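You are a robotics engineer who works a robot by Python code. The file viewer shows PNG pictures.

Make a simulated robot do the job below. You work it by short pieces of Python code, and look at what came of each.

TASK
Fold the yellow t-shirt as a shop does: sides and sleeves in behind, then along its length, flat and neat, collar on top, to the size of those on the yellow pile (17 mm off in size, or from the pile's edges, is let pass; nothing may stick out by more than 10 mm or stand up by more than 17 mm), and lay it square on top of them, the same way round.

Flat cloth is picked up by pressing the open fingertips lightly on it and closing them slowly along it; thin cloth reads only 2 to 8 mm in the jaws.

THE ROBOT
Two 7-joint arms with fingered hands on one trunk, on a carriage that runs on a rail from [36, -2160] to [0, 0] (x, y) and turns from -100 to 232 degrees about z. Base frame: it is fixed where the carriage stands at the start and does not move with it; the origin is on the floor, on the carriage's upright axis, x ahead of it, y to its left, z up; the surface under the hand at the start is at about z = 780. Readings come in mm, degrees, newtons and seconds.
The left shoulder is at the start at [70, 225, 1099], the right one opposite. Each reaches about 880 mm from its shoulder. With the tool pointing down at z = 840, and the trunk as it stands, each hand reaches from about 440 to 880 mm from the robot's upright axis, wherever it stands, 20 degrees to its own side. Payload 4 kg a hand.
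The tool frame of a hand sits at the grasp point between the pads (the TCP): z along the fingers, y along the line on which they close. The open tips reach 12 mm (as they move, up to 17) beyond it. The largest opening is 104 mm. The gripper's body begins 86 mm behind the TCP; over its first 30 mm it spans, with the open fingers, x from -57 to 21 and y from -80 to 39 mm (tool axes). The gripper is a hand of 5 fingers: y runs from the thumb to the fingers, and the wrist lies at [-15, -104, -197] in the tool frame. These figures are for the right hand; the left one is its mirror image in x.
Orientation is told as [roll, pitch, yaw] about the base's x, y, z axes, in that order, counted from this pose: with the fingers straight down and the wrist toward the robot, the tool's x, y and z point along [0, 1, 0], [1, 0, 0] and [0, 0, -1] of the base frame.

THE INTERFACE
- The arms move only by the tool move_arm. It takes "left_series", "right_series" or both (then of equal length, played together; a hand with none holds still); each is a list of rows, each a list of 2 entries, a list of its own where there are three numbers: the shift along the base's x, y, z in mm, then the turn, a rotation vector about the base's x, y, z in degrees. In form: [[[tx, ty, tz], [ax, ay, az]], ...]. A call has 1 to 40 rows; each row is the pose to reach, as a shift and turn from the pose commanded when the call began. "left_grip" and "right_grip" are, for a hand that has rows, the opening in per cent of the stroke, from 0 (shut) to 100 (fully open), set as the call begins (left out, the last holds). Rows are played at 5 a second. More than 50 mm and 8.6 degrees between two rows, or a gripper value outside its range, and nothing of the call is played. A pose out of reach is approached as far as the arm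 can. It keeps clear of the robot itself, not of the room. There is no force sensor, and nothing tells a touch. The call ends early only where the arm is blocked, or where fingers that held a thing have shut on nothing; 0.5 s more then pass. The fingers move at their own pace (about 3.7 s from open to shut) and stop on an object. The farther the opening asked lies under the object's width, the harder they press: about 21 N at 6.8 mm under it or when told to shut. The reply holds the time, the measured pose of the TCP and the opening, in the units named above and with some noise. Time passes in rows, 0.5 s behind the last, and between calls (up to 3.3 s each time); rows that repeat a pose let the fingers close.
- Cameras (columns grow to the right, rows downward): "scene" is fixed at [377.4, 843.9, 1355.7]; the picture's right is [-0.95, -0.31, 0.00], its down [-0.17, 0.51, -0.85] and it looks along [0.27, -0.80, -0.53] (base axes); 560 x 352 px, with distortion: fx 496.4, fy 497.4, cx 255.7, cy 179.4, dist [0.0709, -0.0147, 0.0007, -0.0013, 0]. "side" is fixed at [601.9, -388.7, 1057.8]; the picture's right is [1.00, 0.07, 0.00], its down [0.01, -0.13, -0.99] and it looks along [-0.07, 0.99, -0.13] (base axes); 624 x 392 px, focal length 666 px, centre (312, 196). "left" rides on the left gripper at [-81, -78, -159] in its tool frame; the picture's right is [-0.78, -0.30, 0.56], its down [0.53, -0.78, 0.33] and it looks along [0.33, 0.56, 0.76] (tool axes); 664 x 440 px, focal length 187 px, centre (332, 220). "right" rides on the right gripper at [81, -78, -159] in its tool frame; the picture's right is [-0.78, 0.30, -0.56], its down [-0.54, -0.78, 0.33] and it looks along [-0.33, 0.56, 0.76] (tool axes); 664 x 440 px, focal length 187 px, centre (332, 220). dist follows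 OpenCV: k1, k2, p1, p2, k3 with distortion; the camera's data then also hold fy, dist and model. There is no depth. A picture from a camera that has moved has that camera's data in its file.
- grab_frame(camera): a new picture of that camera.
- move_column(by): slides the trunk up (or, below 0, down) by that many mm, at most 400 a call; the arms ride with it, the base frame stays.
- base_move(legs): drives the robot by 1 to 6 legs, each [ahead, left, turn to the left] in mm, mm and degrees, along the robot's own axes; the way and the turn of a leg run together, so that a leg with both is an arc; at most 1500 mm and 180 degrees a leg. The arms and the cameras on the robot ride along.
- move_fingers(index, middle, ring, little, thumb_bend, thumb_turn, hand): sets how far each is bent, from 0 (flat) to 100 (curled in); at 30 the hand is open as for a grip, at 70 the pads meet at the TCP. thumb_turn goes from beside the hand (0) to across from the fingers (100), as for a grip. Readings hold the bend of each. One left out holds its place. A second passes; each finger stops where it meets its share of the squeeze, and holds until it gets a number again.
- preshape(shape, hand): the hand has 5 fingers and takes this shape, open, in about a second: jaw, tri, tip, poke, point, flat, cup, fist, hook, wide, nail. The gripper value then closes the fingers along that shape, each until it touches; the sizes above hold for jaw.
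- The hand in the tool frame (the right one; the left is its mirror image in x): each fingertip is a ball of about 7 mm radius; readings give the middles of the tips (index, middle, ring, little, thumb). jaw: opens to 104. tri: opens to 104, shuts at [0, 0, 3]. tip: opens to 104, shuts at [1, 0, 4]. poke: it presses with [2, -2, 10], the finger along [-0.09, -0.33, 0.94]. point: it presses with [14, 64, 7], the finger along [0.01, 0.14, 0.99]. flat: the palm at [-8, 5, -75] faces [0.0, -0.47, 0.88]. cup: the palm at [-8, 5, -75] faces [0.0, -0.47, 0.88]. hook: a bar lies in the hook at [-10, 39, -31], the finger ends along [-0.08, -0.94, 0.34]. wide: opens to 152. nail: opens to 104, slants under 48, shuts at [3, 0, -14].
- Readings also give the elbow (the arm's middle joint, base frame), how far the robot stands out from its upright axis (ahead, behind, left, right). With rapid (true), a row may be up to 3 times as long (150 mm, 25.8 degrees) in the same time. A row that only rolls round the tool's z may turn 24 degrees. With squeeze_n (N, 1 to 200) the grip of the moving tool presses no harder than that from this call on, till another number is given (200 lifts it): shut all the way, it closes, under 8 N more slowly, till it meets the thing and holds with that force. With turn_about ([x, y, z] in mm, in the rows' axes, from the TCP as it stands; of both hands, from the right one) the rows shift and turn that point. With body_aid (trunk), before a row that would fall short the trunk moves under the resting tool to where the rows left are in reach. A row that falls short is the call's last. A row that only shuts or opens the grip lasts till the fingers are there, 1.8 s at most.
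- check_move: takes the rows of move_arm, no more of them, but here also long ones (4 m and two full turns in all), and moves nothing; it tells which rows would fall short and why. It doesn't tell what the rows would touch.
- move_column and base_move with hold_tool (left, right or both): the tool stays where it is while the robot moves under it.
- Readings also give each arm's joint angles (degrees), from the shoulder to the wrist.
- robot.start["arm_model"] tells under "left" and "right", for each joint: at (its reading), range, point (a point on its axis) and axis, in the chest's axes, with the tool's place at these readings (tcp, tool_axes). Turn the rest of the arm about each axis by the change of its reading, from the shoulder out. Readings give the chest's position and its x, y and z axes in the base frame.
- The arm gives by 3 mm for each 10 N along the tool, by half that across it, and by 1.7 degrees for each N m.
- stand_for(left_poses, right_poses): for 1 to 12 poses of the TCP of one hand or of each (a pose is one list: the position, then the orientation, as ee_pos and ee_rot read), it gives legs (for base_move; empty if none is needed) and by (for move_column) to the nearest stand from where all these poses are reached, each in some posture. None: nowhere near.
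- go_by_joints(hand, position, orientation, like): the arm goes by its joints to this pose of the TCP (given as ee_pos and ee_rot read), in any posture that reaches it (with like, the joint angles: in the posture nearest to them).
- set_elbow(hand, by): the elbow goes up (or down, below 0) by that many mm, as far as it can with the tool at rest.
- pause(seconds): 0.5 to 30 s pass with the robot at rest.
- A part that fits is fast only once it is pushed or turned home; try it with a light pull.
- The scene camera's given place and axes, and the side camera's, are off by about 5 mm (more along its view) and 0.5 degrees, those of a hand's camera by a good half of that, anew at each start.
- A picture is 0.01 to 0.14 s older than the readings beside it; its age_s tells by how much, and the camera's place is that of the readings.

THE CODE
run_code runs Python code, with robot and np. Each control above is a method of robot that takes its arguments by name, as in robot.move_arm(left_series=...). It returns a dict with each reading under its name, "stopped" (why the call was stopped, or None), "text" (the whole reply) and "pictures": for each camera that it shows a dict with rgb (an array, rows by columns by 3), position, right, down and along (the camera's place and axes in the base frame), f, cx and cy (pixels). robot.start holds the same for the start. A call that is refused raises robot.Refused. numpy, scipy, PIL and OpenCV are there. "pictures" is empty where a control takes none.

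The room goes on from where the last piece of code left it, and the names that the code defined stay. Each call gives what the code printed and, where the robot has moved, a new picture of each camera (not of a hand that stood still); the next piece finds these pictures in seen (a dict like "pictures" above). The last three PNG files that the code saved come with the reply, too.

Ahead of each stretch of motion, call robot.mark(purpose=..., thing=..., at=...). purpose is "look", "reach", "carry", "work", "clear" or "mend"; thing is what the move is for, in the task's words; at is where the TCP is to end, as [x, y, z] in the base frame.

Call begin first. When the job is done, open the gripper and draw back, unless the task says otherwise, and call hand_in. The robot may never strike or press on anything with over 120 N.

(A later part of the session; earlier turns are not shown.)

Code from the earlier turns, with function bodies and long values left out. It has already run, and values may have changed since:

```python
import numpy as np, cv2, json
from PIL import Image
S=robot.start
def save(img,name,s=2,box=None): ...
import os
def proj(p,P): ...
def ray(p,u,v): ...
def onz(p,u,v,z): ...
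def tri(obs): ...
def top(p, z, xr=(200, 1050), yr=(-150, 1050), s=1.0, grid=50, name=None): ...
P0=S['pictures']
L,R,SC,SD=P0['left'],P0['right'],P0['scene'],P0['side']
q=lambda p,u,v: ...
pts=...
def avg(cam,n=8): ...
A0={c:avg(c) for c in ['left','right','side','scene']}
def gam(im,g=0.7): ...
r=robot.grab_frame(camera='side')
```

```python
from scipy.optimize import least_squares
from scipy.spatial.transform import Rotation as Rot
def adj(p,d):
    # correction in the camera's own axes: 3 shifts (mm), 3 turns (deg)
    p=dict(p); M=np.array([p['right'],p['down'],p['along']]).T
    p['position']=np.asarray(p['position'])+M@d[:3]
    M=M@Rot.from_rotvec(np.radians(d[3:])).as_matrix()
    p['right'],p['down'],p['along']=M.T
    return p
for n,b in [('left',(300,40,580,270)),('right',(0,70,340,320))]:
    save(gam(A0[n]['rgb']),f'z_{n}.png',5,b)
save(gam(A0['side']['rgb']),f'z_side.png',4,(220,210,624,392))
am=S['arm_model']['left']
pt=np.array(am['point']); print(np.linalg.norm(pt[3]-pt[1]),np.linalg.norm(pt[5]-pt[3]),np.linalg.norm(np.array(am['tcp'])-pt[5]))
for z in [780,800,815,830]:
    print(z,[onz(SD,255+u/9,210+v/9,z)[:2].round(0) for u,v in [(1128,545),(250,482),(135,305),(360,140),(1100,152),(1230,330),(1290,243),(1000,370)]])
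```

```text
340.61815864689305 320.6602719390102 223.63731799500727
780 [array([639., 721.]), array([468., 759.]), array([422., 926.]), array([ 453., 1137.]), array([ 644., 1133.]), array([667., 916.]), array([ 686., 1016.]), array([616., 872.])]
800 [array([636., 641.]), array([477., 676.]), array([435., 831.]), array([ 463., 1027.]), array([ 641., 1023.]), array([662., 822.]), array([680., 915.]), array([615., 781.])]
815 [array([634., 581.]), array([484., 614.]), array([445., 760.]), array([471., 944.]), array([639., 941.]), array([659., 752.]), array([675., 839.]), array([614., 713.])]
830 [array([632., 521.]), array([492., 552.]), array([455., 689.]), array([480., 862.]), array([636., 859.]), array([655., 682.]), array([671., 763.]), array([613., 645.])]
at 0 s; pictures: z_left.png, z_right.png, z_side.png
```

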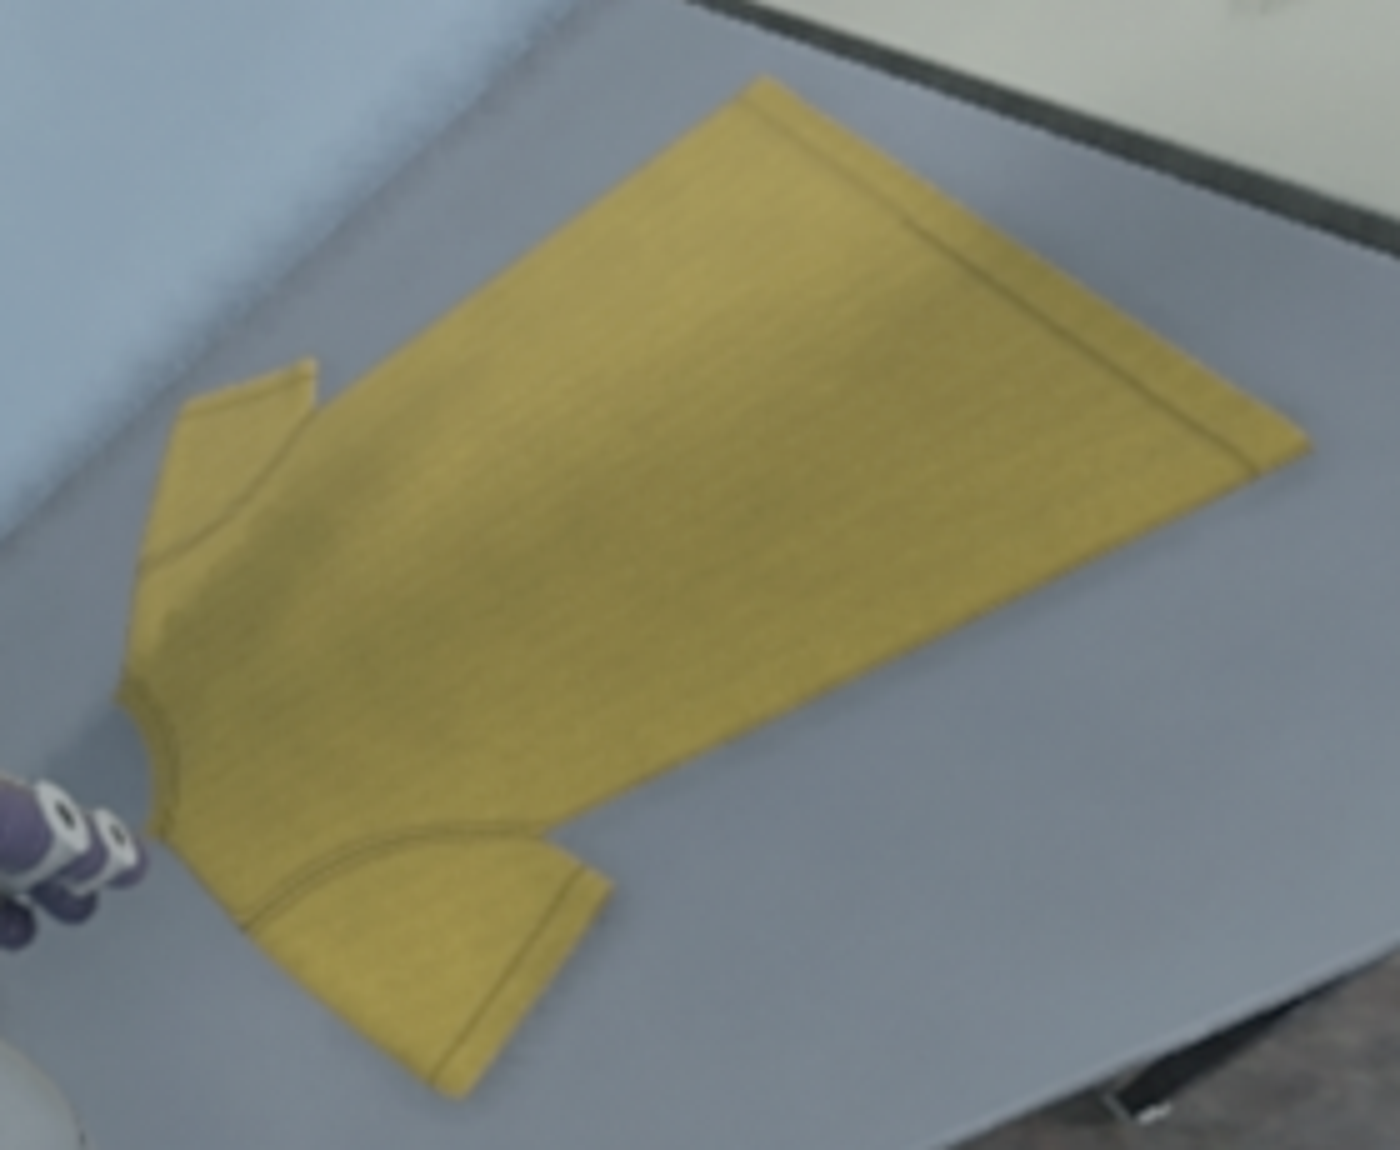

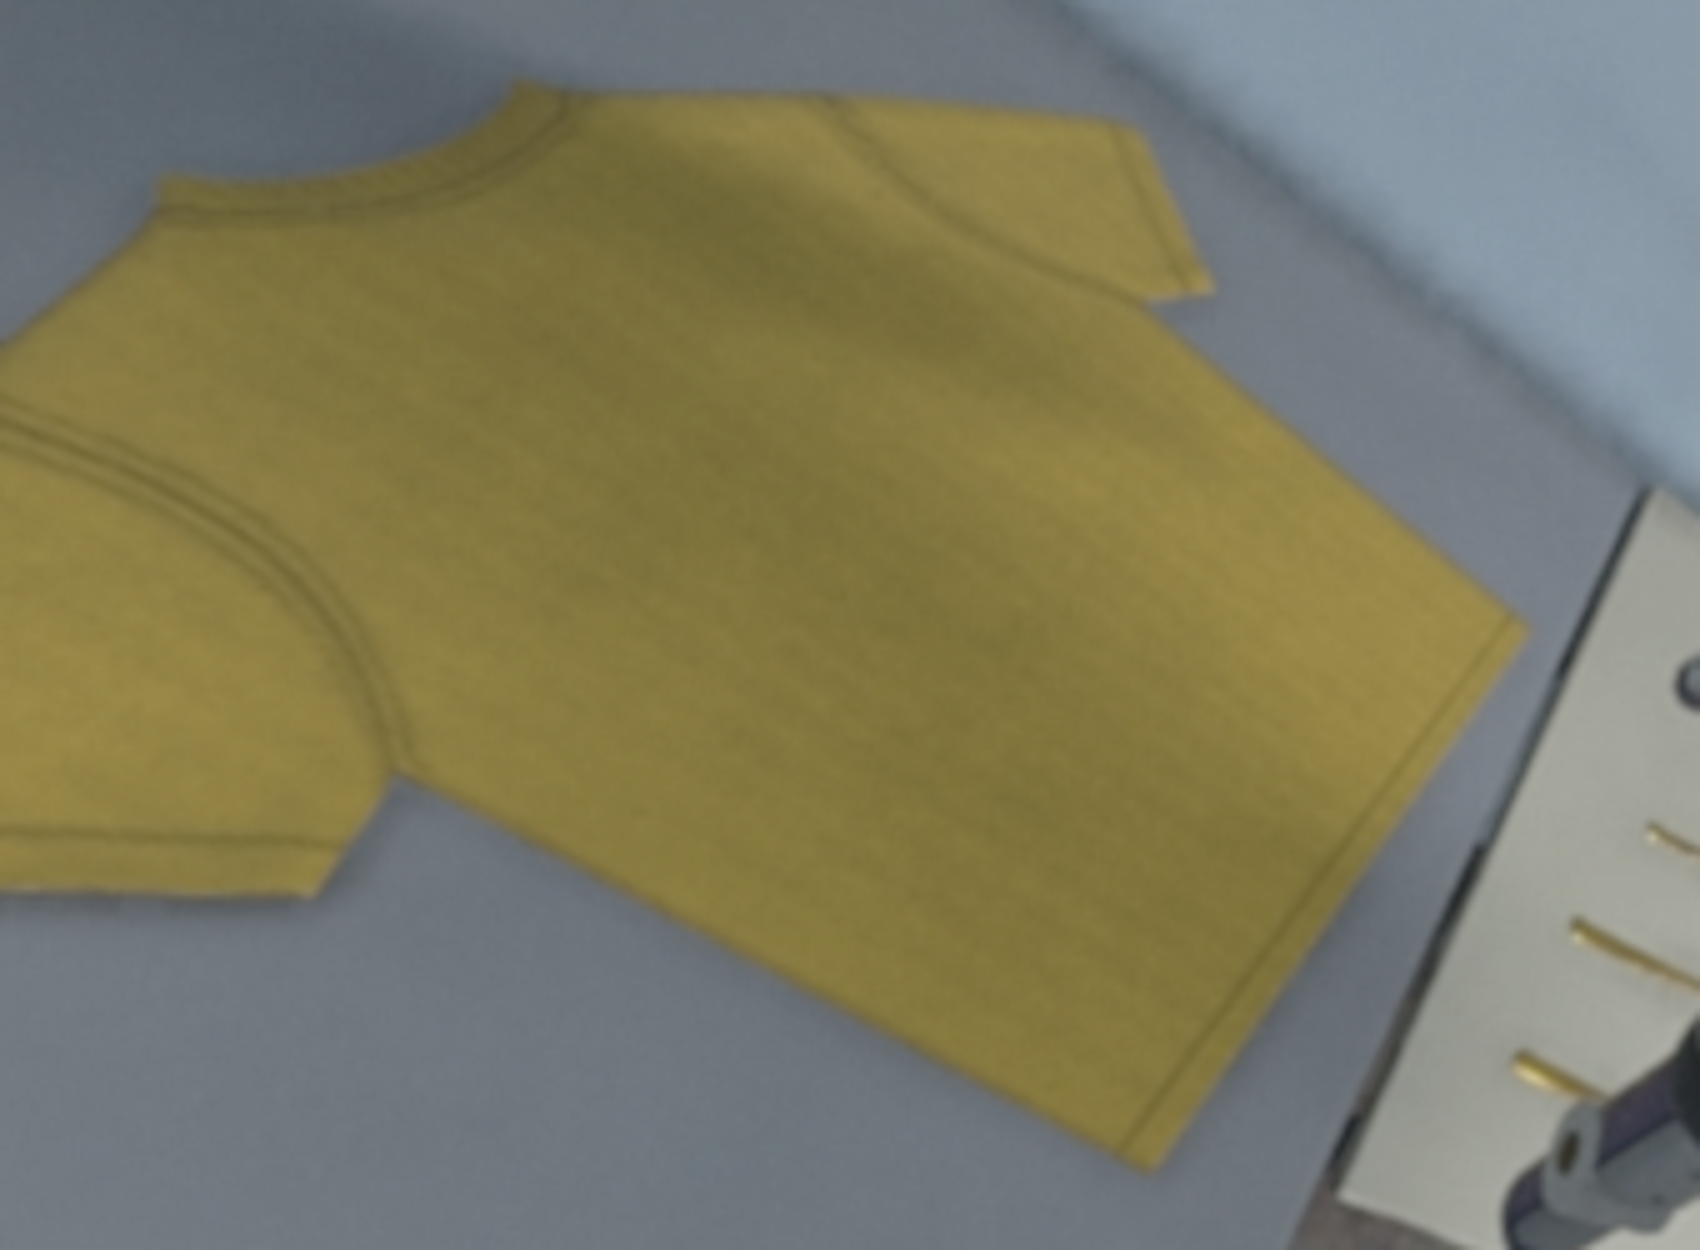

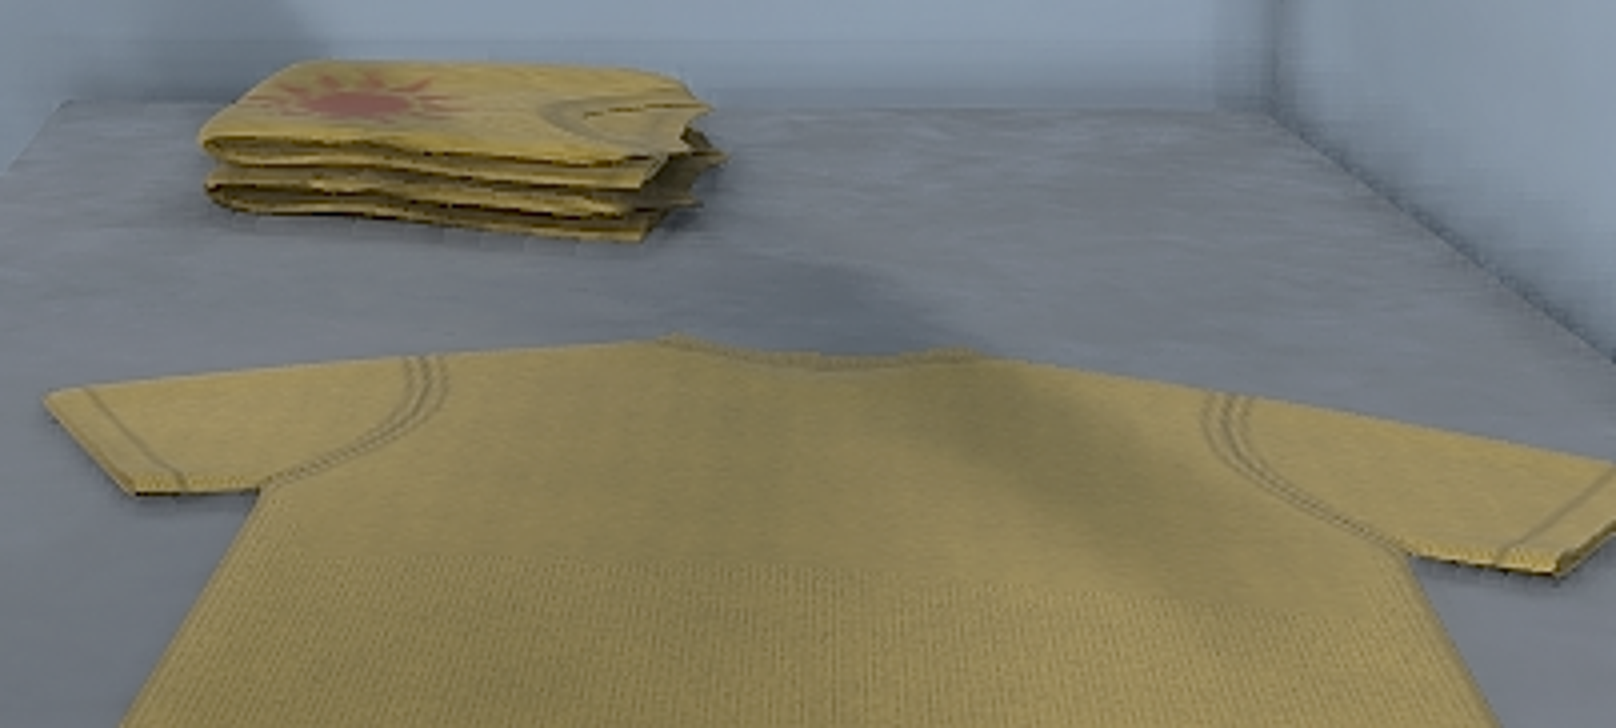

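```python
def Rpose(rot):
    R0=np.array([[0,1,0],[1,0,0],[0,0,-1.]]).T
    return Rot.from_euler('xyz',rot,degrees=True).as_matrix()@R0
def tipw(r,h,i): return np.array(r[h+'_ee_pos'])+Rpose(r[h+'_ee_rot'])@np.array(r[h+'_fingertips'][i])
Lp={k:(300+u/5,40+v/5) for k,(u,v) in dict(hem_far=(765,74),hem_near=(1313,443),pit_far=(318,405),cfl=(315,358),cfu=(182,404),pit_near=(545,833),cnl=(616,882),cnu=(460,1103),neck_near=(152,835),neck_far=(115,692),sh_far=(138,575),sh_near=(245,930)).items()}
Rp={k:(u/5,70+v/5) for k,(u,v) in dict(hem_far=(1531,628),hem_near=(1154,1174),pit_far=(1148,303),cfl=(1216,292),cfu=(1138,126),pit_near=(398,772),cnl=(316,895),neck_near=(160,176),neck_far=(518,78),sh_far=(820,95)).items()}
Dp={k:(220+u/4,210+v/4) for k,(u,v) in dict(pit_far=(1408,552),cfl=(1558,571),pit_near=(262,488),cnl=(134,492),cnu=(44,396),neck_near=(665,335),neck_far=(972,351),sh_far=(1232,394),sh_near=(424,356)).items()}
Cp={k:(u/2.5,v/2.5) for k,(u,v) in dict(hem_far=(418,489),pit_far=(200,696),cfl=(168,661),cnl=(741,860),pit_near=(672,862)).items()}
OBS=[('left',A0['left'],k,uv) for k,uv in Lp.items()]+[('right',A0['right'],k,uv) for k,uv in Rp.items()]+[('side',A0['side'],k,uv) for k,uv in Dp.items()]+[('scene',A0['scene'],k,uv) for k,uv in Cp.items()]
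KN=[('side',A0['side'],tipw(S,'right',4),(540/2.5,240/2.5),2),('side',A0['side'],tipw(S,'left',4),(391/2.5,353/2.5),1),
    ('scene',A0['scene'],tipw(S,'left',4),(1082/2.5,768/2.5),2),('scene',A0['scene'],tipw(S,'right',4),(838/2.5,205/2.5),1)]
for c,p,X,uv,s in KN: print(c,proj(p,X).round(1),np.round(uv,1))
CAMS=['left','right','side','scene']
def bundle(OBS,KN,flat):
    names=sorted({o[2] for o in OBS})
    X0=[]
    for n in names:
        o=[(p,*uv) for c,p,k,uv in OBS if k==n]
        X0.append(tri(o)[0] if len(o)>1 else onz(*o[0],783))
    def res(x):
        d={c:x[6*i:6*i+6] for i,c in enumerate(CAMS)}; z0=x[24]; X=x[25:].reshape(-1,3); r=[]
        for c,p,k,uv in OBS: r+=list((proj(adj(p,d[c]),X[names.index(k)])-uv)/0.6)
        for c,p,Xk,uv,s in KN: r+=list((proj(adj(p,d[c]),Xk)-uv)/s)
        for c in CAMS:
            s=(2.5,.3) if c in('left','right') else (4.5,.5)
            r+=list(d[c][:3]/s[0])+list(d[c][3:]/s[1])
        for n in names:
            if n in flat: r.append((X[names.index(n)][2]-z0)/1.5)
        return np.array(r)
    s=least_squares(res,np.r_[np.zeros(24),783,np.ravel(X0)],loss='soft_l1')
    cov=np.linalg.inv(s.jac.T@s.jac)
    return {c:s.x[6*i:6*i+6] for i,c in enumerate(CAMS)},s.x[24],np.sqrt(cov[24,24]),dict(zip(names,s.x[25:].reshape(-1,3))),s.cost
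FLAT=set(Lp)
D,z0,sz,PT,cost=bundle(OBS,KN,FLAT)
print(z0,sz,cost)
for c in D: print(c,D[c].round(2))
for k in PT: print(k,PT[k].round(1))
hc=(PT['hem_far']+PT['hem_near'])[:2]/2; nc=(PT['neck_far']+PT['neck_near'])[:2]/2
U=(nc-hc)/np.linalg.norm(nc-hc); V=np.array([U[1],-U[0]])
print(hc,U)
for k in PT: print(k,'u,v',((PT[k][:2]-hc)@U).round(1),((PT[k][:2]-hc)@V).round(1))
```

```text
side [213.6  92.2] [216.  96.]
side [154.7 140.5] [156.4 141.2]
scene [429.  307.3] [432.8 307.2]
scene [333.5  83.7] [335.2  82. ]
783.9703477778991 2.047310282763105 13.855000489847455
left [-1.19 -1.67 -2.23 -0.03 -0.06 -0.5 ]
right [-2.4   0.69 -0.26 -0.07  0.03 -0.07]
side [-0.33 -0.96 -1.97 -0.04 -0.11  0.2 ]
scene [-2.94 -0.56  2.47 -0.13  0.05  0.22]
cfl [877.9 338.8 786. ]
cfu [943.2 423.6 784.1]
cnl [473.8 379.1 785.3]
cnu [425.9 478.4 783.7]
hem_far [814.9  98.5 783.6]
hem_near [487.3 130.9 783.5]
neck_far [749.6 554.4 783.4]
neck_near [640.5 564.6 784.1]
pit_far [842.6 356.1 783.9]
pit_near [510.9 391.3 783.7]
sh_far [829.6 504.3 783.9]
sh_near [553.  534.7 783.5]
[651.12340453 114.71168374] [0.09820456 0.99516625]
cfl u,v 245.2 203.7
cfu u,v 336.1 260.3
cnl u,v 245.7 -202.4
cnu u,v 339.8 -259.8
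hem_far u,v -0.0 164.6
hem_near u,v 0.0 -164.6
neck_far u,v 447.2 54.8
neck_near u,v 446.7 -54.8
pit_far u,v 259.1 166.8
pit_near u,v 261.5 -166.7
sh_far u,v 405.2 139.3
sh_near u,v 408.3 -138.9
at 0 s; pictures: none, as the robot has not moved
```

```python
robot.mark(purpose='reach',thing='near side of the yellow t-shirt',at=[505,150,795])
r=robot.base_move(legs=[[0,0,30]])
print(r['text'])
def cal(c,p): return adj(p,D[c])
A1={c:avg(c) for c in CAMS}
top(cal('right',A1['right']),820,xr=(350,750),yr=(650,1000),s=2.5,name='a.png')
top(cal('right',A1['right']),784,name='b.png')
top(cal('left',A1['left']),784,name='c.png');
```

```text
clock: 2.0
left_ee_pos: [97.1, 611.8, 1013.9]
left_ee_rot: [0.2, -0.2, 29.5]
left_opening: 103.7
left_shape: jaw
left_bend: [30.0, 30.0, 30.0, 30.0, 30.0, 97.0]
left_fingertips: [[-6.1, 57.5, 3.8], [11.4, 58.9, 3.1], [28.1, 59.6, 0.4], [43.5, 56.5, -18.8], [0.1, -59.0, 1.8]]
left_joint angles: [-8.2, 66.9, 50.5, 120.3, 77.4, -100.3, 11.6]
left_elbow: [-213.0, 505.0, 979.0]
right_ee_pos: [427.5, 365.5, 1069.3]
right_ee_rot: [0.0, 0.1, 29.7]
right_opening: 103.7
right_shape: jaw
right_bend: [30.0, 30.0, 30.0, 30.0, 30.0, 97.0]
right_fingertips: [[6.5, 59.0, 3.2], [-11.1, 59.8, 4.4], [-27.9, 58.6, -0.1], [-43.3, 56.8, -18.4], [0.6, -59.4, 1.8]]
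right_joint angles: [114.1, 2.8, -90.2, 83.2, -102.6, 87.7, -99.3]
right_elbow: [441.0, -3.0, 1238.0]
trunk travel left (down, up): [-594.0, 346.0]
robot x, y, heading: [0.4, -0.5, 29.6]
stands out: [630.0, 1260.0, 610.0, 2150.0]
chest position: [0.4, -0.3, 1099.0]
chest axes: [[0.8679, 0.4967, -0.0002], [-0.4967, 0.8679, 0.0004], [0.0004, -0.0002, 1.0]]
at 2 s; pictures: scene, right, left, side, a.png, b.png, c.png
```

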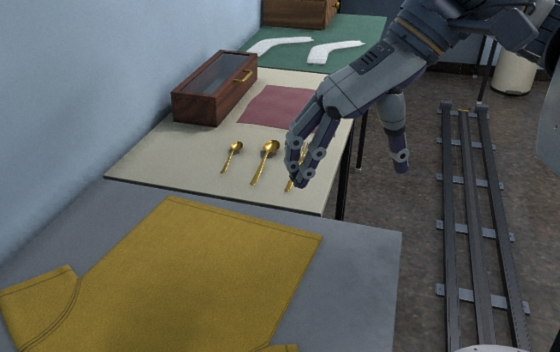

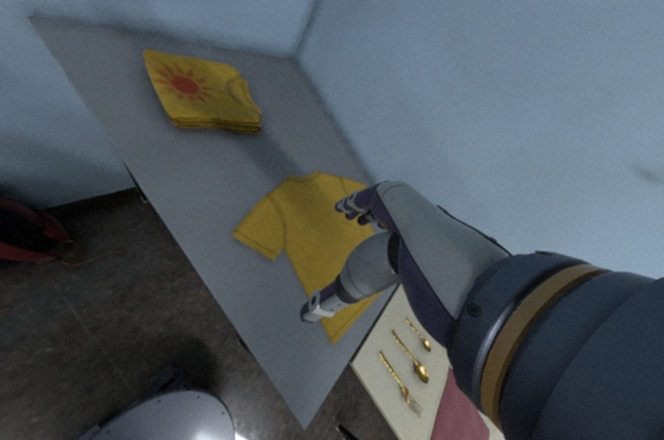

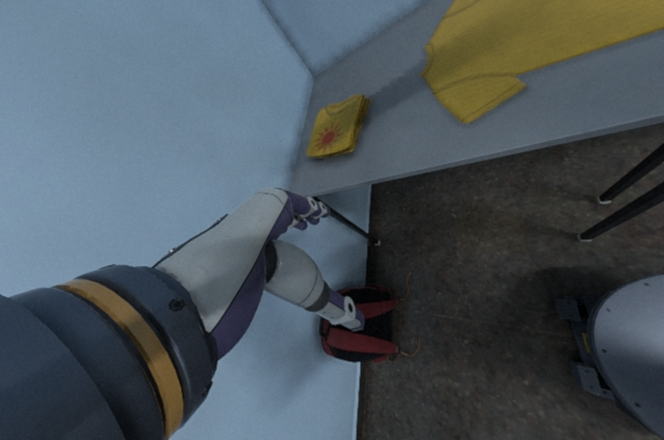

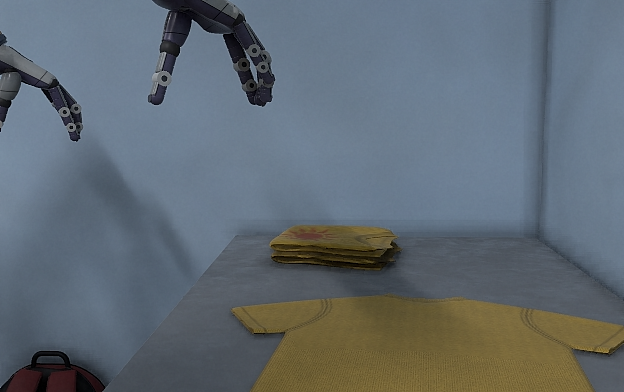

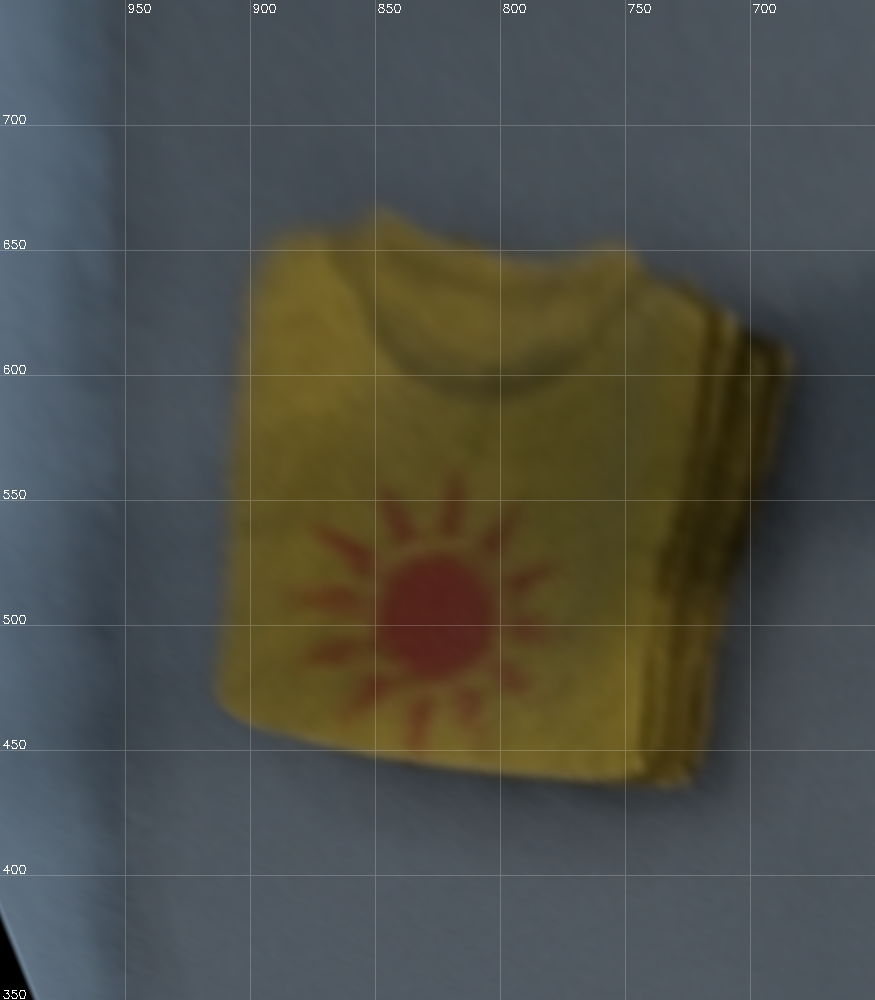

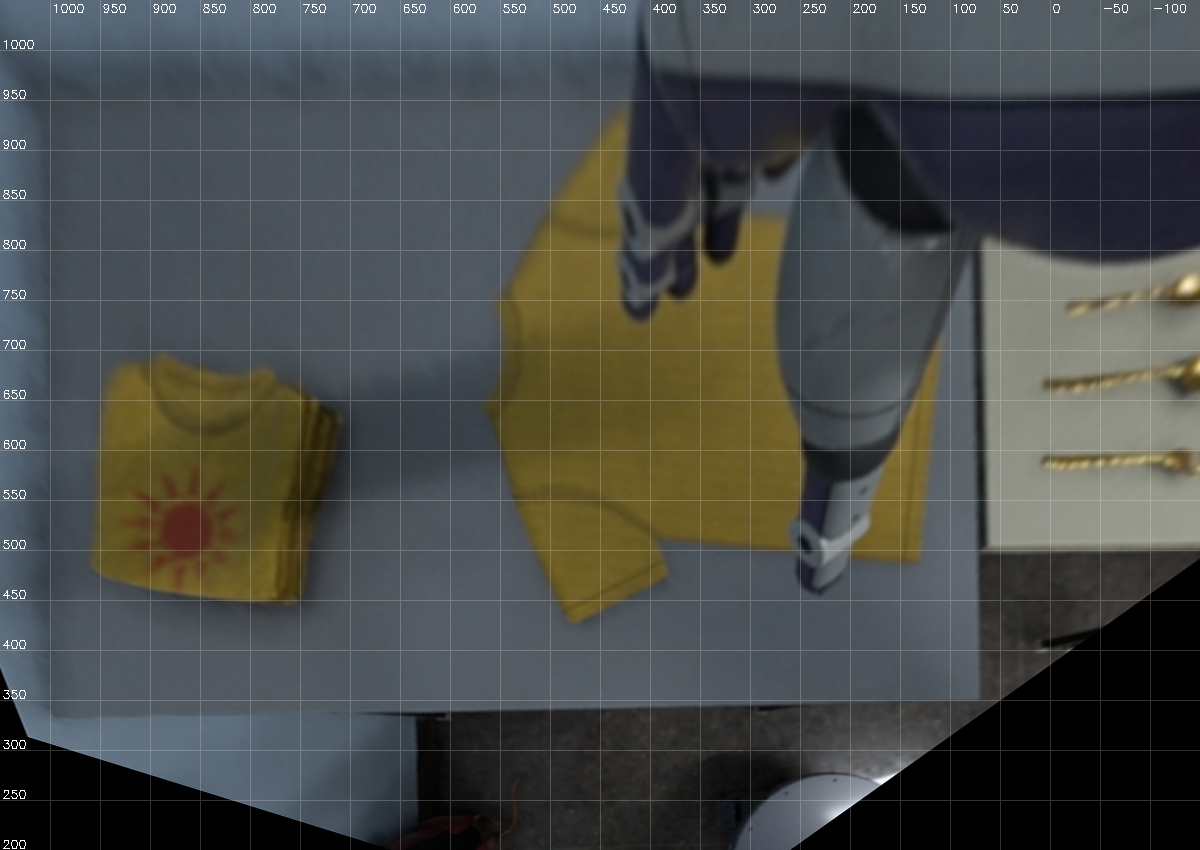

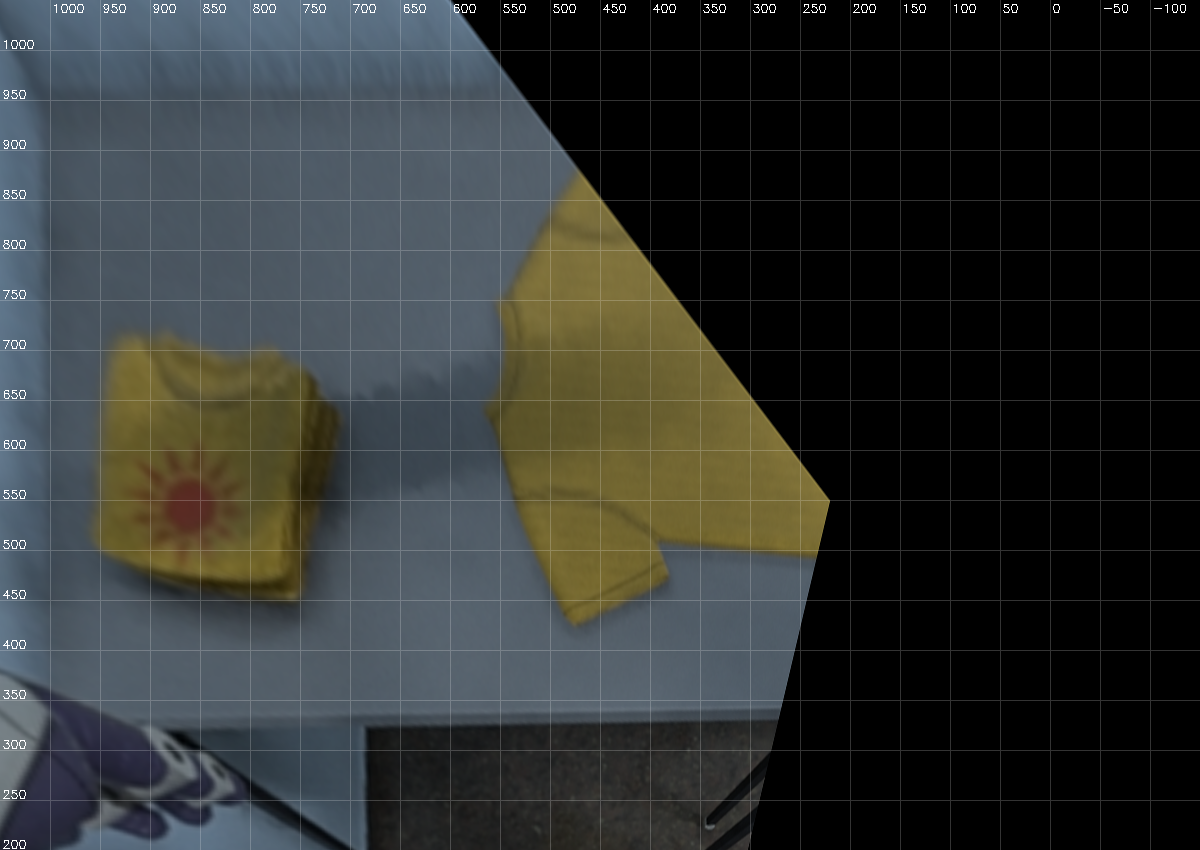

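```python
save(gam(A1['right']['rgb'],.6),'a.png',9,(130,35,280,145))
save(gam(A1['left']['rgb'],.6),'b.png',12,(295,82,385,168))
save(gam(A1['scene']['rgb'],.7),'c.png',3,(0,150,420,352))
```

```text
at 2 s; pictures: a.png, b.png, c.png
```

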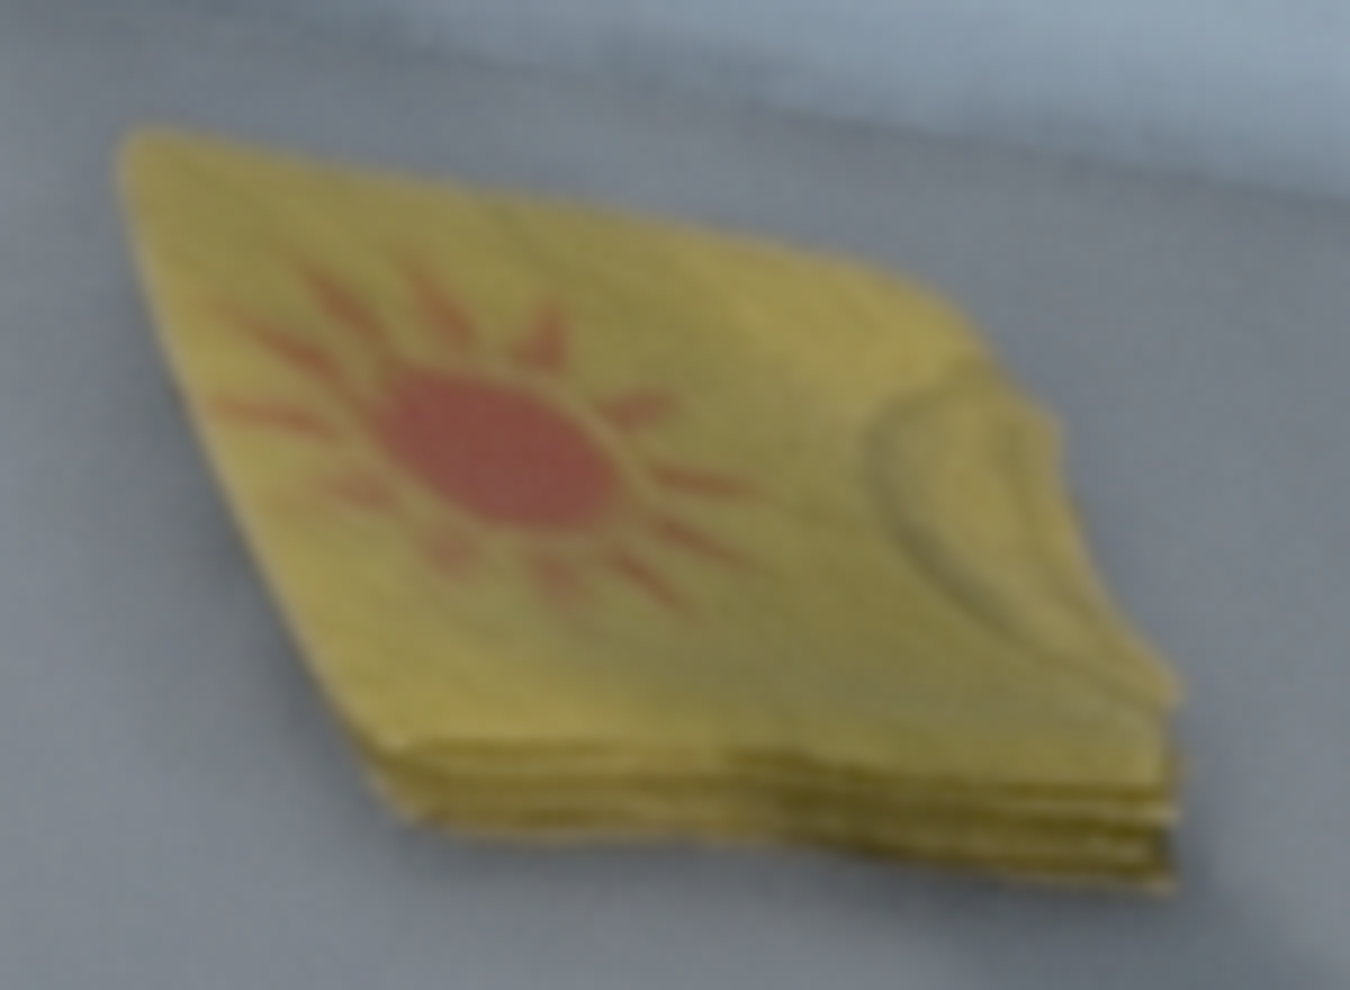

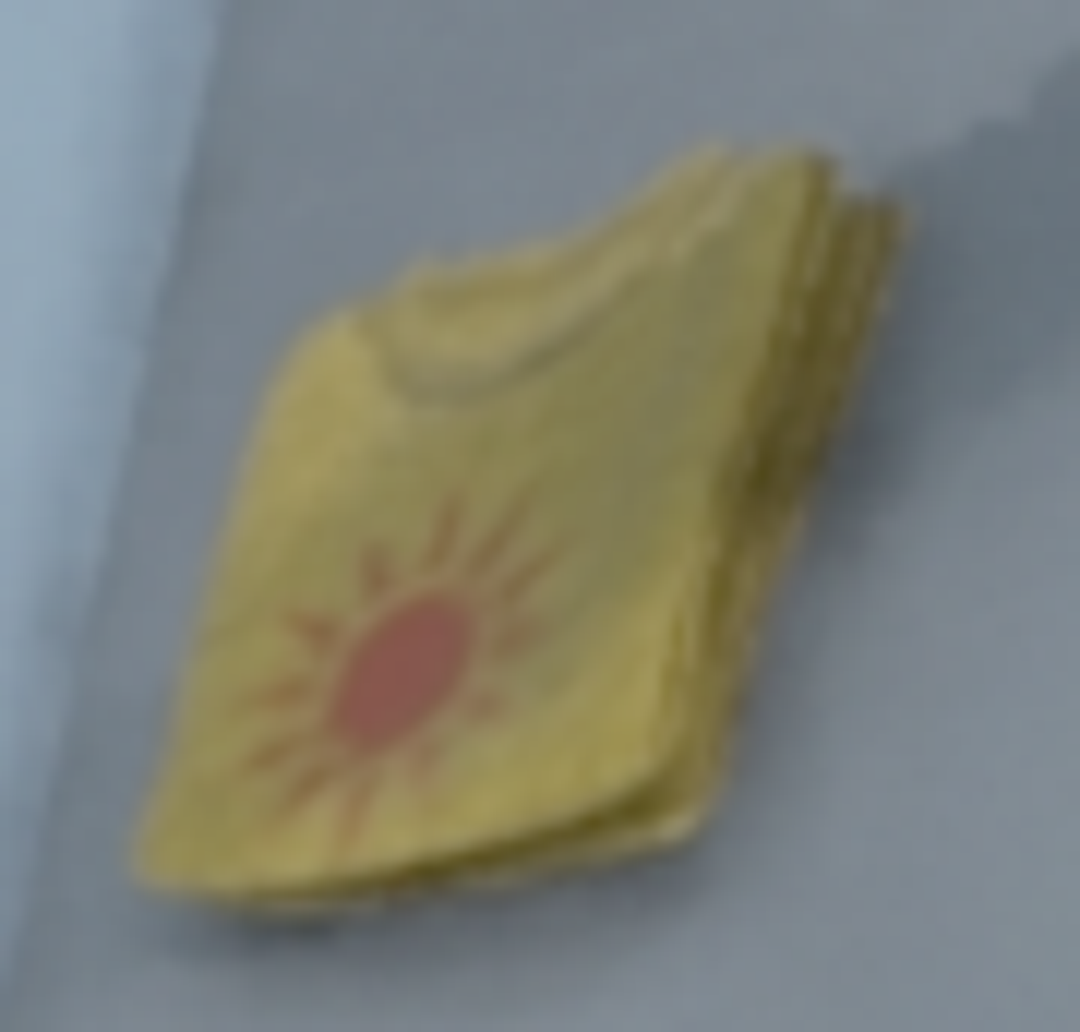

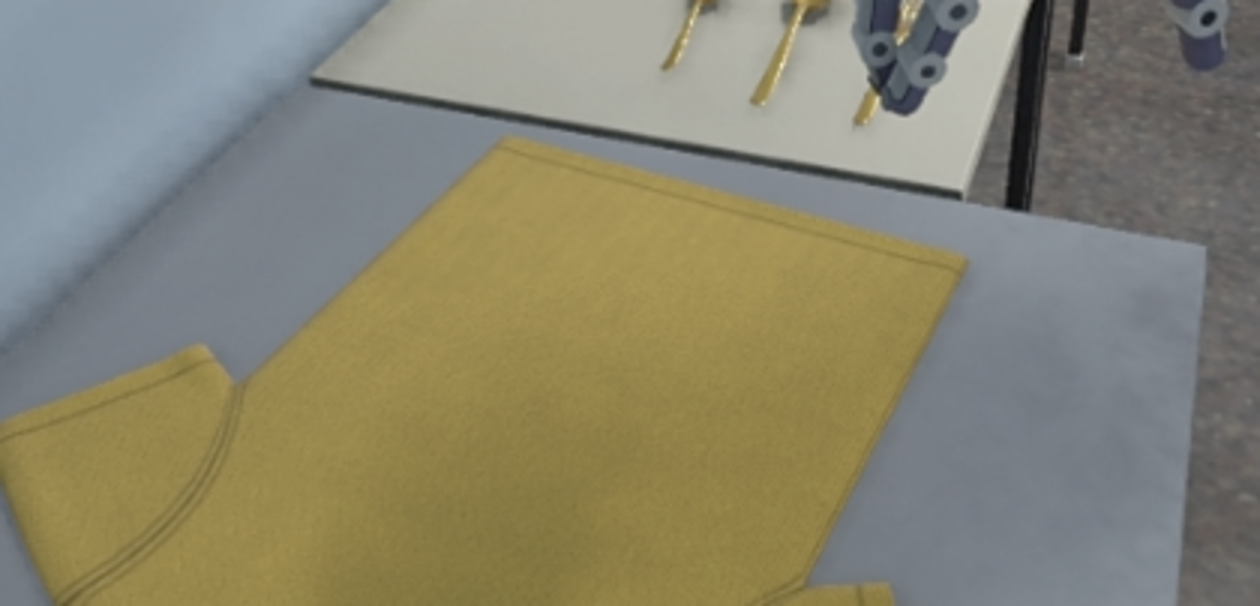

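```python
Rq={k:(130+u/9,35+v/9) for k,(u,v) in dict(sun=(497,447),p_cfar=(1058,415),p_cnear=(1183,688),p_foldfar=(120,135),p_foldnear=(378,752),p_hemnear=(1175,893),p_shnear=(1160,783),p_shfar=(935,288)).items()}
Lq={k:(295+u/12,82+v/12) for k,(u,v) in dict(sun=(402,672),p_cfar=(415,262),p_cnear=(718,142),p_foldfar=(135,872),p_foldnear=(668,765),p_hemnear=(910,203),p_shnear=(808,150),p_shfar=(295,335)).items()}
Dq={k:(255+u/9,210+v/9) for k,(u,v) in dict(sun=(490,234),p_cfar=(1290,243),p_cnear=(1238,330),p_foldfar=(350,147),p_foldnear=(135,312),p_hemnear=(1128,545)).items()}
O2=OBS+[('right',A1['right'],k,uv) for k,uv in Rq.items()]+[('left',A1['left'],k,uv) for k,uv in Lq.items()]+[('side',A1['side'],k,uv) for k,uv in Dq.items()]
O2+=[('scene',A1['scene'],'hem_near',(969/3,150+261/3))]
# corners of the flat shirt in the new hand pictures, found near their predicted places
def refine(p,X,c):
    uv=proj(cal(c,p),X); return uv
vis=[]
for c,ks in [('right',['cnu','cnl','hem_near','neck_near','neck_far']),('left',['cnu','cnl','neck_near'])]:
    row=[]
    for k in ks:
        uv=proj(cal(c,A1[c]),PT[k]); u0,v0=int(uv[0])-12,int(uv[1])-12
        im=cv2.resize(gam(A1[c]['rgb'],.6)[v0:v0+24,u0:u0+24],None,fx=8,fy=8,interpolation=cv2.INTER_CUBIC)
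        cv2.drawMarker(im,(int((uv[0]-u0)*8),int((uv[1]-v0)*8)),(255,0,0),0,8); vis.append(im)
Image.fromarray(np.hstack(vis)).save('a.png')
D,z0,sz,PT,cost=bundle(O2,KN,FLAT)
print(z0,sz,cost)
for c in D: print(c,D[c].round(2))
for k in PT: print(k,PT[k].round(1))
top(cal('right',A1['right']),820,xr=(400,720),yr=(680,960),s=3,name='b.png')
top(cal('left',A1['left']),820,xr=(400,720),yr=(680,960),s=3,name='c.png');
```

```text
783.2665462746934 2.063179324446914 19.75609501429027
left [-0.81 -1.62 -2.54  0.   -0.04 -0.43]
right [-1.32  0.97  0.14 -0.14  0.01 -0.03]
side [ 1.18 -0.97 -4.47 -0.06 -0.2   0.21]
scene [-2.66  0.27  2.66 -0.05  0.03  0.19]
cfl [878.7 337.7 785.4]
cfu [944.  422.4 783.4]
cnl [473.9 378.4 784.7]
cnu [425.7 478.  783. ]
hem_far [815.6  97.  782.8]
hem_near [486.9 129.8 782.3]
neck_far [750.  553.6 782.7]
neck_near [640.8 563.9 783.5]
p_cfar [673.7 856.6 810.8]
p_cnear [657.6 753.9 813.1]
p_foldfar [467.6 913.  817.9]
p_foldnear [442.6 743.9 816.4]
p_hemnear [635.8 706.6 782.8]
p_shfar [650.7 889.  822.5]
p_shnear [630.4 721.7 814.4]
pit_far [843.3 355.1 783.3]
pit_near [511.  390.6 783.1]
sh_far [830.1 503.3 783.4]
sh_near [553.  534.3 782.8]
sun [506.1 830.1 815.6]
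at 2 s; pictures: a.png, b.png, c.png
```

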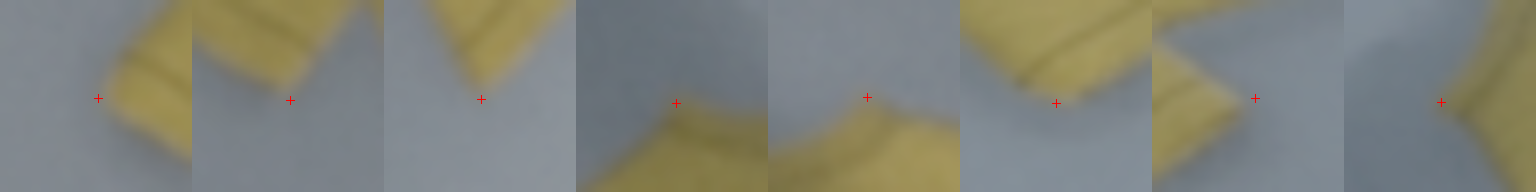

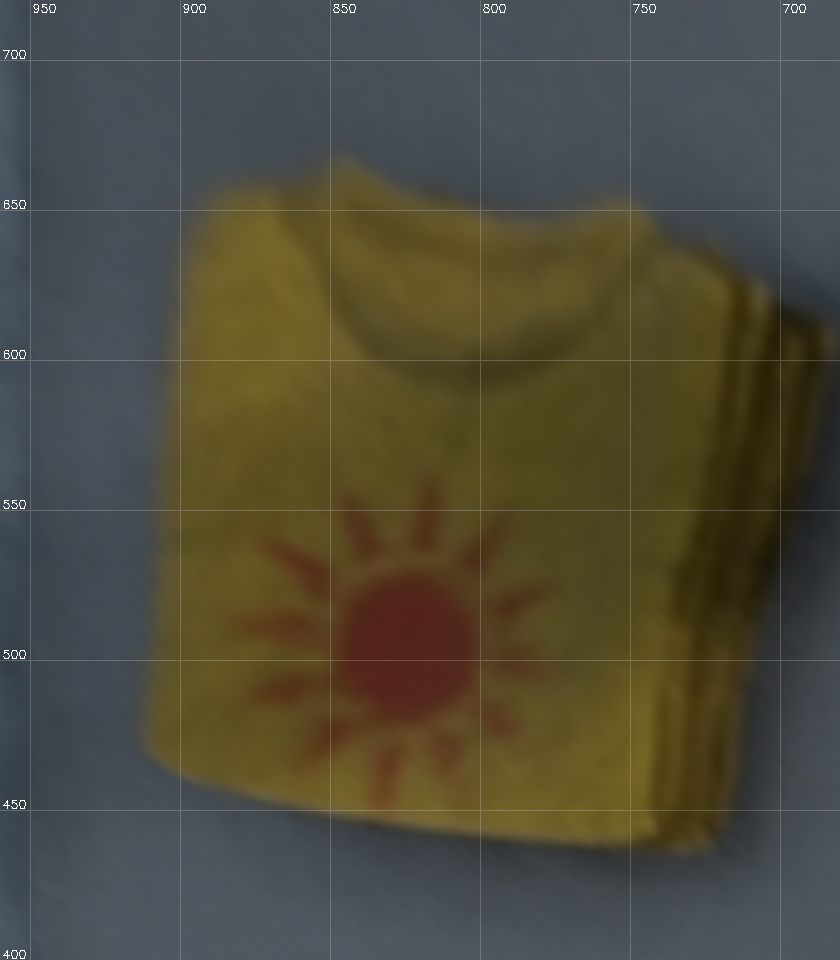

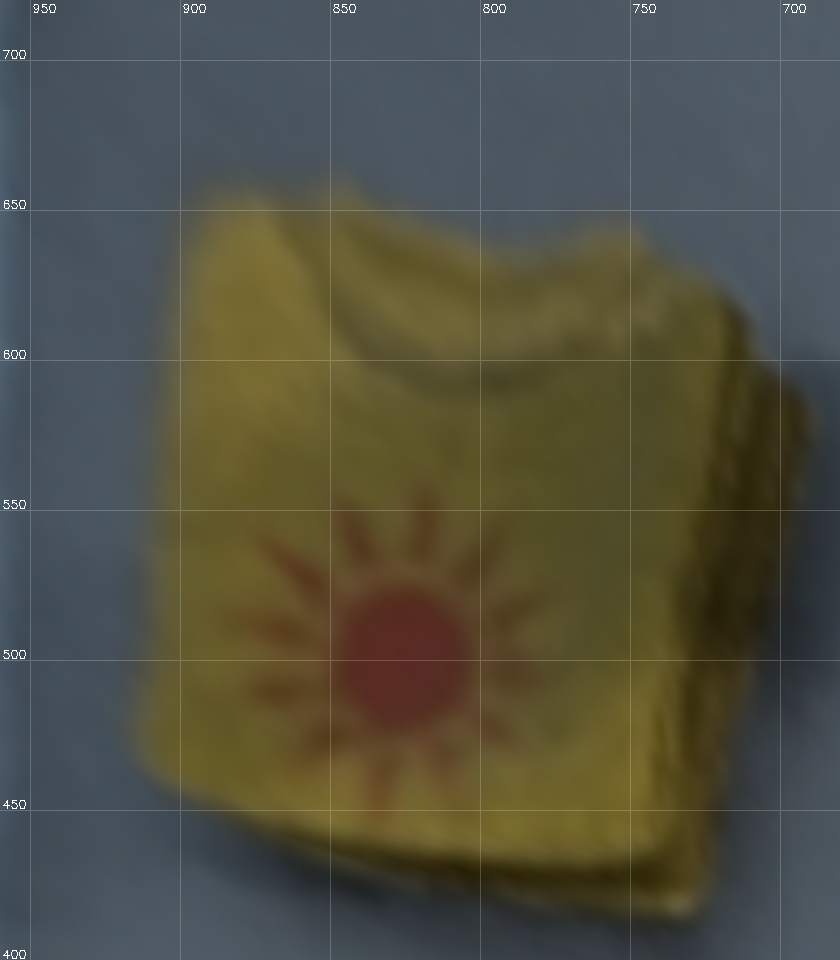

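```python
def RV(axis,deg):
    a=np.array(axis,float); return Rot.from_rotvec(a/np.linalg.norm(a)*np.radians(deg)).as_matrix()
def eul(Rm):
    R0=np.array([[0,1,0],[1,0,0],[0,0,-1.]]).T
    return Rot.from_matrix(Rm@R0.T).as_euler('xyz',degrees=True)
CMD={}
def sync(r,hands=('left','right')):
    for h in hands: CMD[h]=(np.array(r[h+'_ee_pos'],float),Rpose(r[h+'_ee_rot']))
sync(r); LAST=r
def rows_of(h,poses,start=None):
    p0,R0=start or CMD[h]
    return [[list(map(float,p-p0)),list(map(float,Rot.from_matrix(Rm@R0.T).as_rotvec(degrees=True)))] for p,Rm in poses]
def slerp(Ra,Rb,t): return Rot.from_rotvec(t*Rot.from_matrix(Rb@Ra.T).as_rotvec()).as_matrix()@Ra
def ease(n):
    t=np.arange(1,n+1)/n; return 0.5*t+0.5*(3*t**2-2*t**3)
def bez(a,b,n,via=(),rt=1.0):
    P=[np.array(a[0],float)]+[np.array(v,float) for v in via]+[np.array(b[0],float)]; out=[]
    for t in ease(n):
        Q=P
        while len(Q)>1: Q=[(1-t)*Q[i]+t*Q[i+1] for i in range(len(Q)-1)]
        out.append((Q[0],slerp(a[1],b[1],min(1,t/rt))))
    return out
def steps(h,poses):
    q=[CMD[h]]+list(poses)
    return round(max(np.linalg.norm(q[i+1][0]-q[i][0]) for i in range(len(poses))),1),round(max(np.degrees(Rot.from_matrix(q[i+1][1]@q[i][1].T).magnitude()) for i in range(len(poses))),1)
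def report(r,hands=('left','right')):
    print('t',r['clock'],'stopped',r['stopped'],'chest z',r['chest position'][2])
    for h in hands:
        p=np.array(r[h+'_ee_pos']); e=Rot.from_matrix(Rpose(r[h+'_ee_rot'])@CMD[h][1].T).as_rotvec(degrees=True)
        print(h,p,r[h+'_ee_rot'],'err',(p-CMD[h][0]).round(1),e.round(1),'open',r[h+'_opening'],'bend',r[h+'_bend'])
        print('   tips',[tipw(r,h,i).round(1).tolist() for i in (0,1,2,4)],'joints',r[h+'_joint angles'],'elbow',r[h+'_elbow'])
def go(left=None,right=None,lg=None,rg=None,**kw):
    global LAST
    a=dict(kw)
    if left is not None: a['left_series']=rows_of('left',left)
    if right is not None: a['right_series']=rows_of('right',right)
    if lg is not None: a['left_grip']=lg
    if rg is not None: a['right_grip']=rg
    r=robot.move_arm(**a); LAST=r
    if left is not None: CMD['left']=left[-1]
    if right is not None: CMD['right']=right[-1]
    if r['stopped']: print('STOPPED',r['text'])
    else:
        t=r['text'].split('\n')
        print([l for l in t if not l.startswith(('clock','left_','right_','trunk travel','robot x','stands out','chest'))])
    report(r,[h for h,s in(('left',left),('right',right)) if s is not None])
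    return r
def chk(left=None,right=None):
    a={}
    if left is not None: a['left_series']=rows_of('left',left)
    if right is not None: a['right_series']=rows_of('right',right)
    r=robot.check_move(**a); print(r['text']); return r
hc=(PT['hem_far']+PT['hem_near'])[:2]/2; nc=(PT['neck_far']+PT['neck_near'])[:2]/2
U=(nc-hc)/np.linalg.norm(nc-hc); V=np.array([U[1],-U[0]]); yawV=np.degrees(np.arctan2(V[1],V[0]))
def W(u,v,z,c=None,Uv=None):
    c=hc if c is None else c; Uv=U if Uv is None else Uv
    return np.r_[c+u*Uv+v*np.array([Uv[1],-Uv[0]]),z]
gR=W(26,-164.6+2+23,0); 
cm=(0.45*PT['cnl']+0.55*PT['cnu']); ce=(PT['cnu']-PT['cnl'])[:2]; ce/=np.linalg.norm(ce); cn=np.array([ce[1],-ce[0]])
gL=np.r_[cm[:2]+cn*(3+26)-ce*3,0]; yawL=np.degrees(np.arctan2(cn[1],cn[0]))
print(yawV,yawL,gR,gL,(gL[:2]-hc)@U,(gL[:2]-hc)@V)
Z=np.array([0,0,1.])
pR=(gR+Z*808,Rpose([0,0,yawV])); pL=(gL+Z*808,Rpose([0,0,yawL]))
aR=bez(CMD['right'],pR,16,via=[gR+Z*960],rt=.85); aL=bez(CMD['left'],pL,16,via=[gL+[-60,40,960]],rt=.85)
print(steps('right',aR),steps('left',aL))
c2=np.array([500,125.]); U2=np.array([0,1.])
uL,vL=(gL[:2]-hc)@U,(gL[:2]-hc)@V
dR=(W(26,-140,812,c2,U2),Rpose([0,0,0])); dL=(W(uL,vL,812,c2,U2),Rpose([0,0,yawL-yawV]))
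def flip(R0,Uax,phi,th):
    # flap turned by phi about Uax, the hand by th only: the rest is bent off about the pinched ridge
    ridge=R0[:,0]*np.sign(R0[:,0]@Uax)
    return RV(Uax,phi)@RV(ridge,th-phi)@R0
fR=[];fL=[]
for t in np.linspace(0,1,9)[1:]:
    ph=np.pi*t
    fR.append((W(26,-90-45*np.cos(ph),805+40*np.sin(ph),c2,U2),flip(dR[1],np.r_[U2,0],180*t,45*t)))
    fL.append((W(uL,-90-110*np.cos(ph),805+90*np.sin(ph),c2,U2),flip(dL[1],np.r_[U2,0],180*t,45*t)))
print([eul(x[1]).round() for x in fL],[eul(x[1]).round() for x in fR])
c=chk(aL+[dL]+fL,aR+[dR]+fR); print({k:v for k,v in c.items() if k not in('text','pictures')})
```

```text
-5.658561196835415 25.77444969726546 [514.89385343 153.05214234   0.        ] [474.82546073 443.08210128   0.        ] 310.66593837429144 -208.0701153885913
(np.float64(29.5), np.float64(3.2)) (np.float64(40.0), np.float64(0.3))
[array([12.,  3., 30.]), array([22.,  6., 26.]), array([29., 12., 20.]), array([33., 19., 12.]), array([33., 27.,  3.]), array([27., 35., -7.]), array([ 15.,  41., -19.]), array([  0.,  45., -31.])] [array([0., 6., 0.]), array([ 0., 11.,  0.]), array([ 0., 17.,  0.]), array([ 0., 22.,  0.]), array([ 0., 28.,  0.]), array([ 0., 34.,  0.]), array([ 0., 39.,  0.]), array([ 0., 45.,  0.])]
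every row is in reach
left fingertips at the last pose, as now bent (base frame): [[550.0, 411.0, 762.0], [559.0, 425.0, 760.0], [571.0, 438.0, 762.0], [588.0, 445.0, 778.0], [483.0, 458.0, 845.0]]
right fingertips at the last pose, as now bent (base frame): [[494.0, 157.0, 762.0], [494.0, 140.0, 761.0], [496.0, 123.0, 763.0], [508.0, 108.0, 778.0], [412.0, 151.0, 845.0]]
{'stopped': None, 'every row is in reach': '', 'left fingertips at the last pose, as now bent (base frame)': [[550.0, 411.0, 762.0], [559.0, 425.0, 760.0], [571.0, 438.0, 762.0], [588.0, 445.0, 778.0], [483.0, 458.0, 845.0]], 'right fingertips at the last pose, as now bent (base frame)': [[494.0, 157.0, 762.0], [494.0, 140.0, 761.0], [496.0, 123.0, 763.0], [508.0, 108.0, 778.0], [412.0, 151.0, 845.0]]}
at 2 s; pictures: scene, side
```

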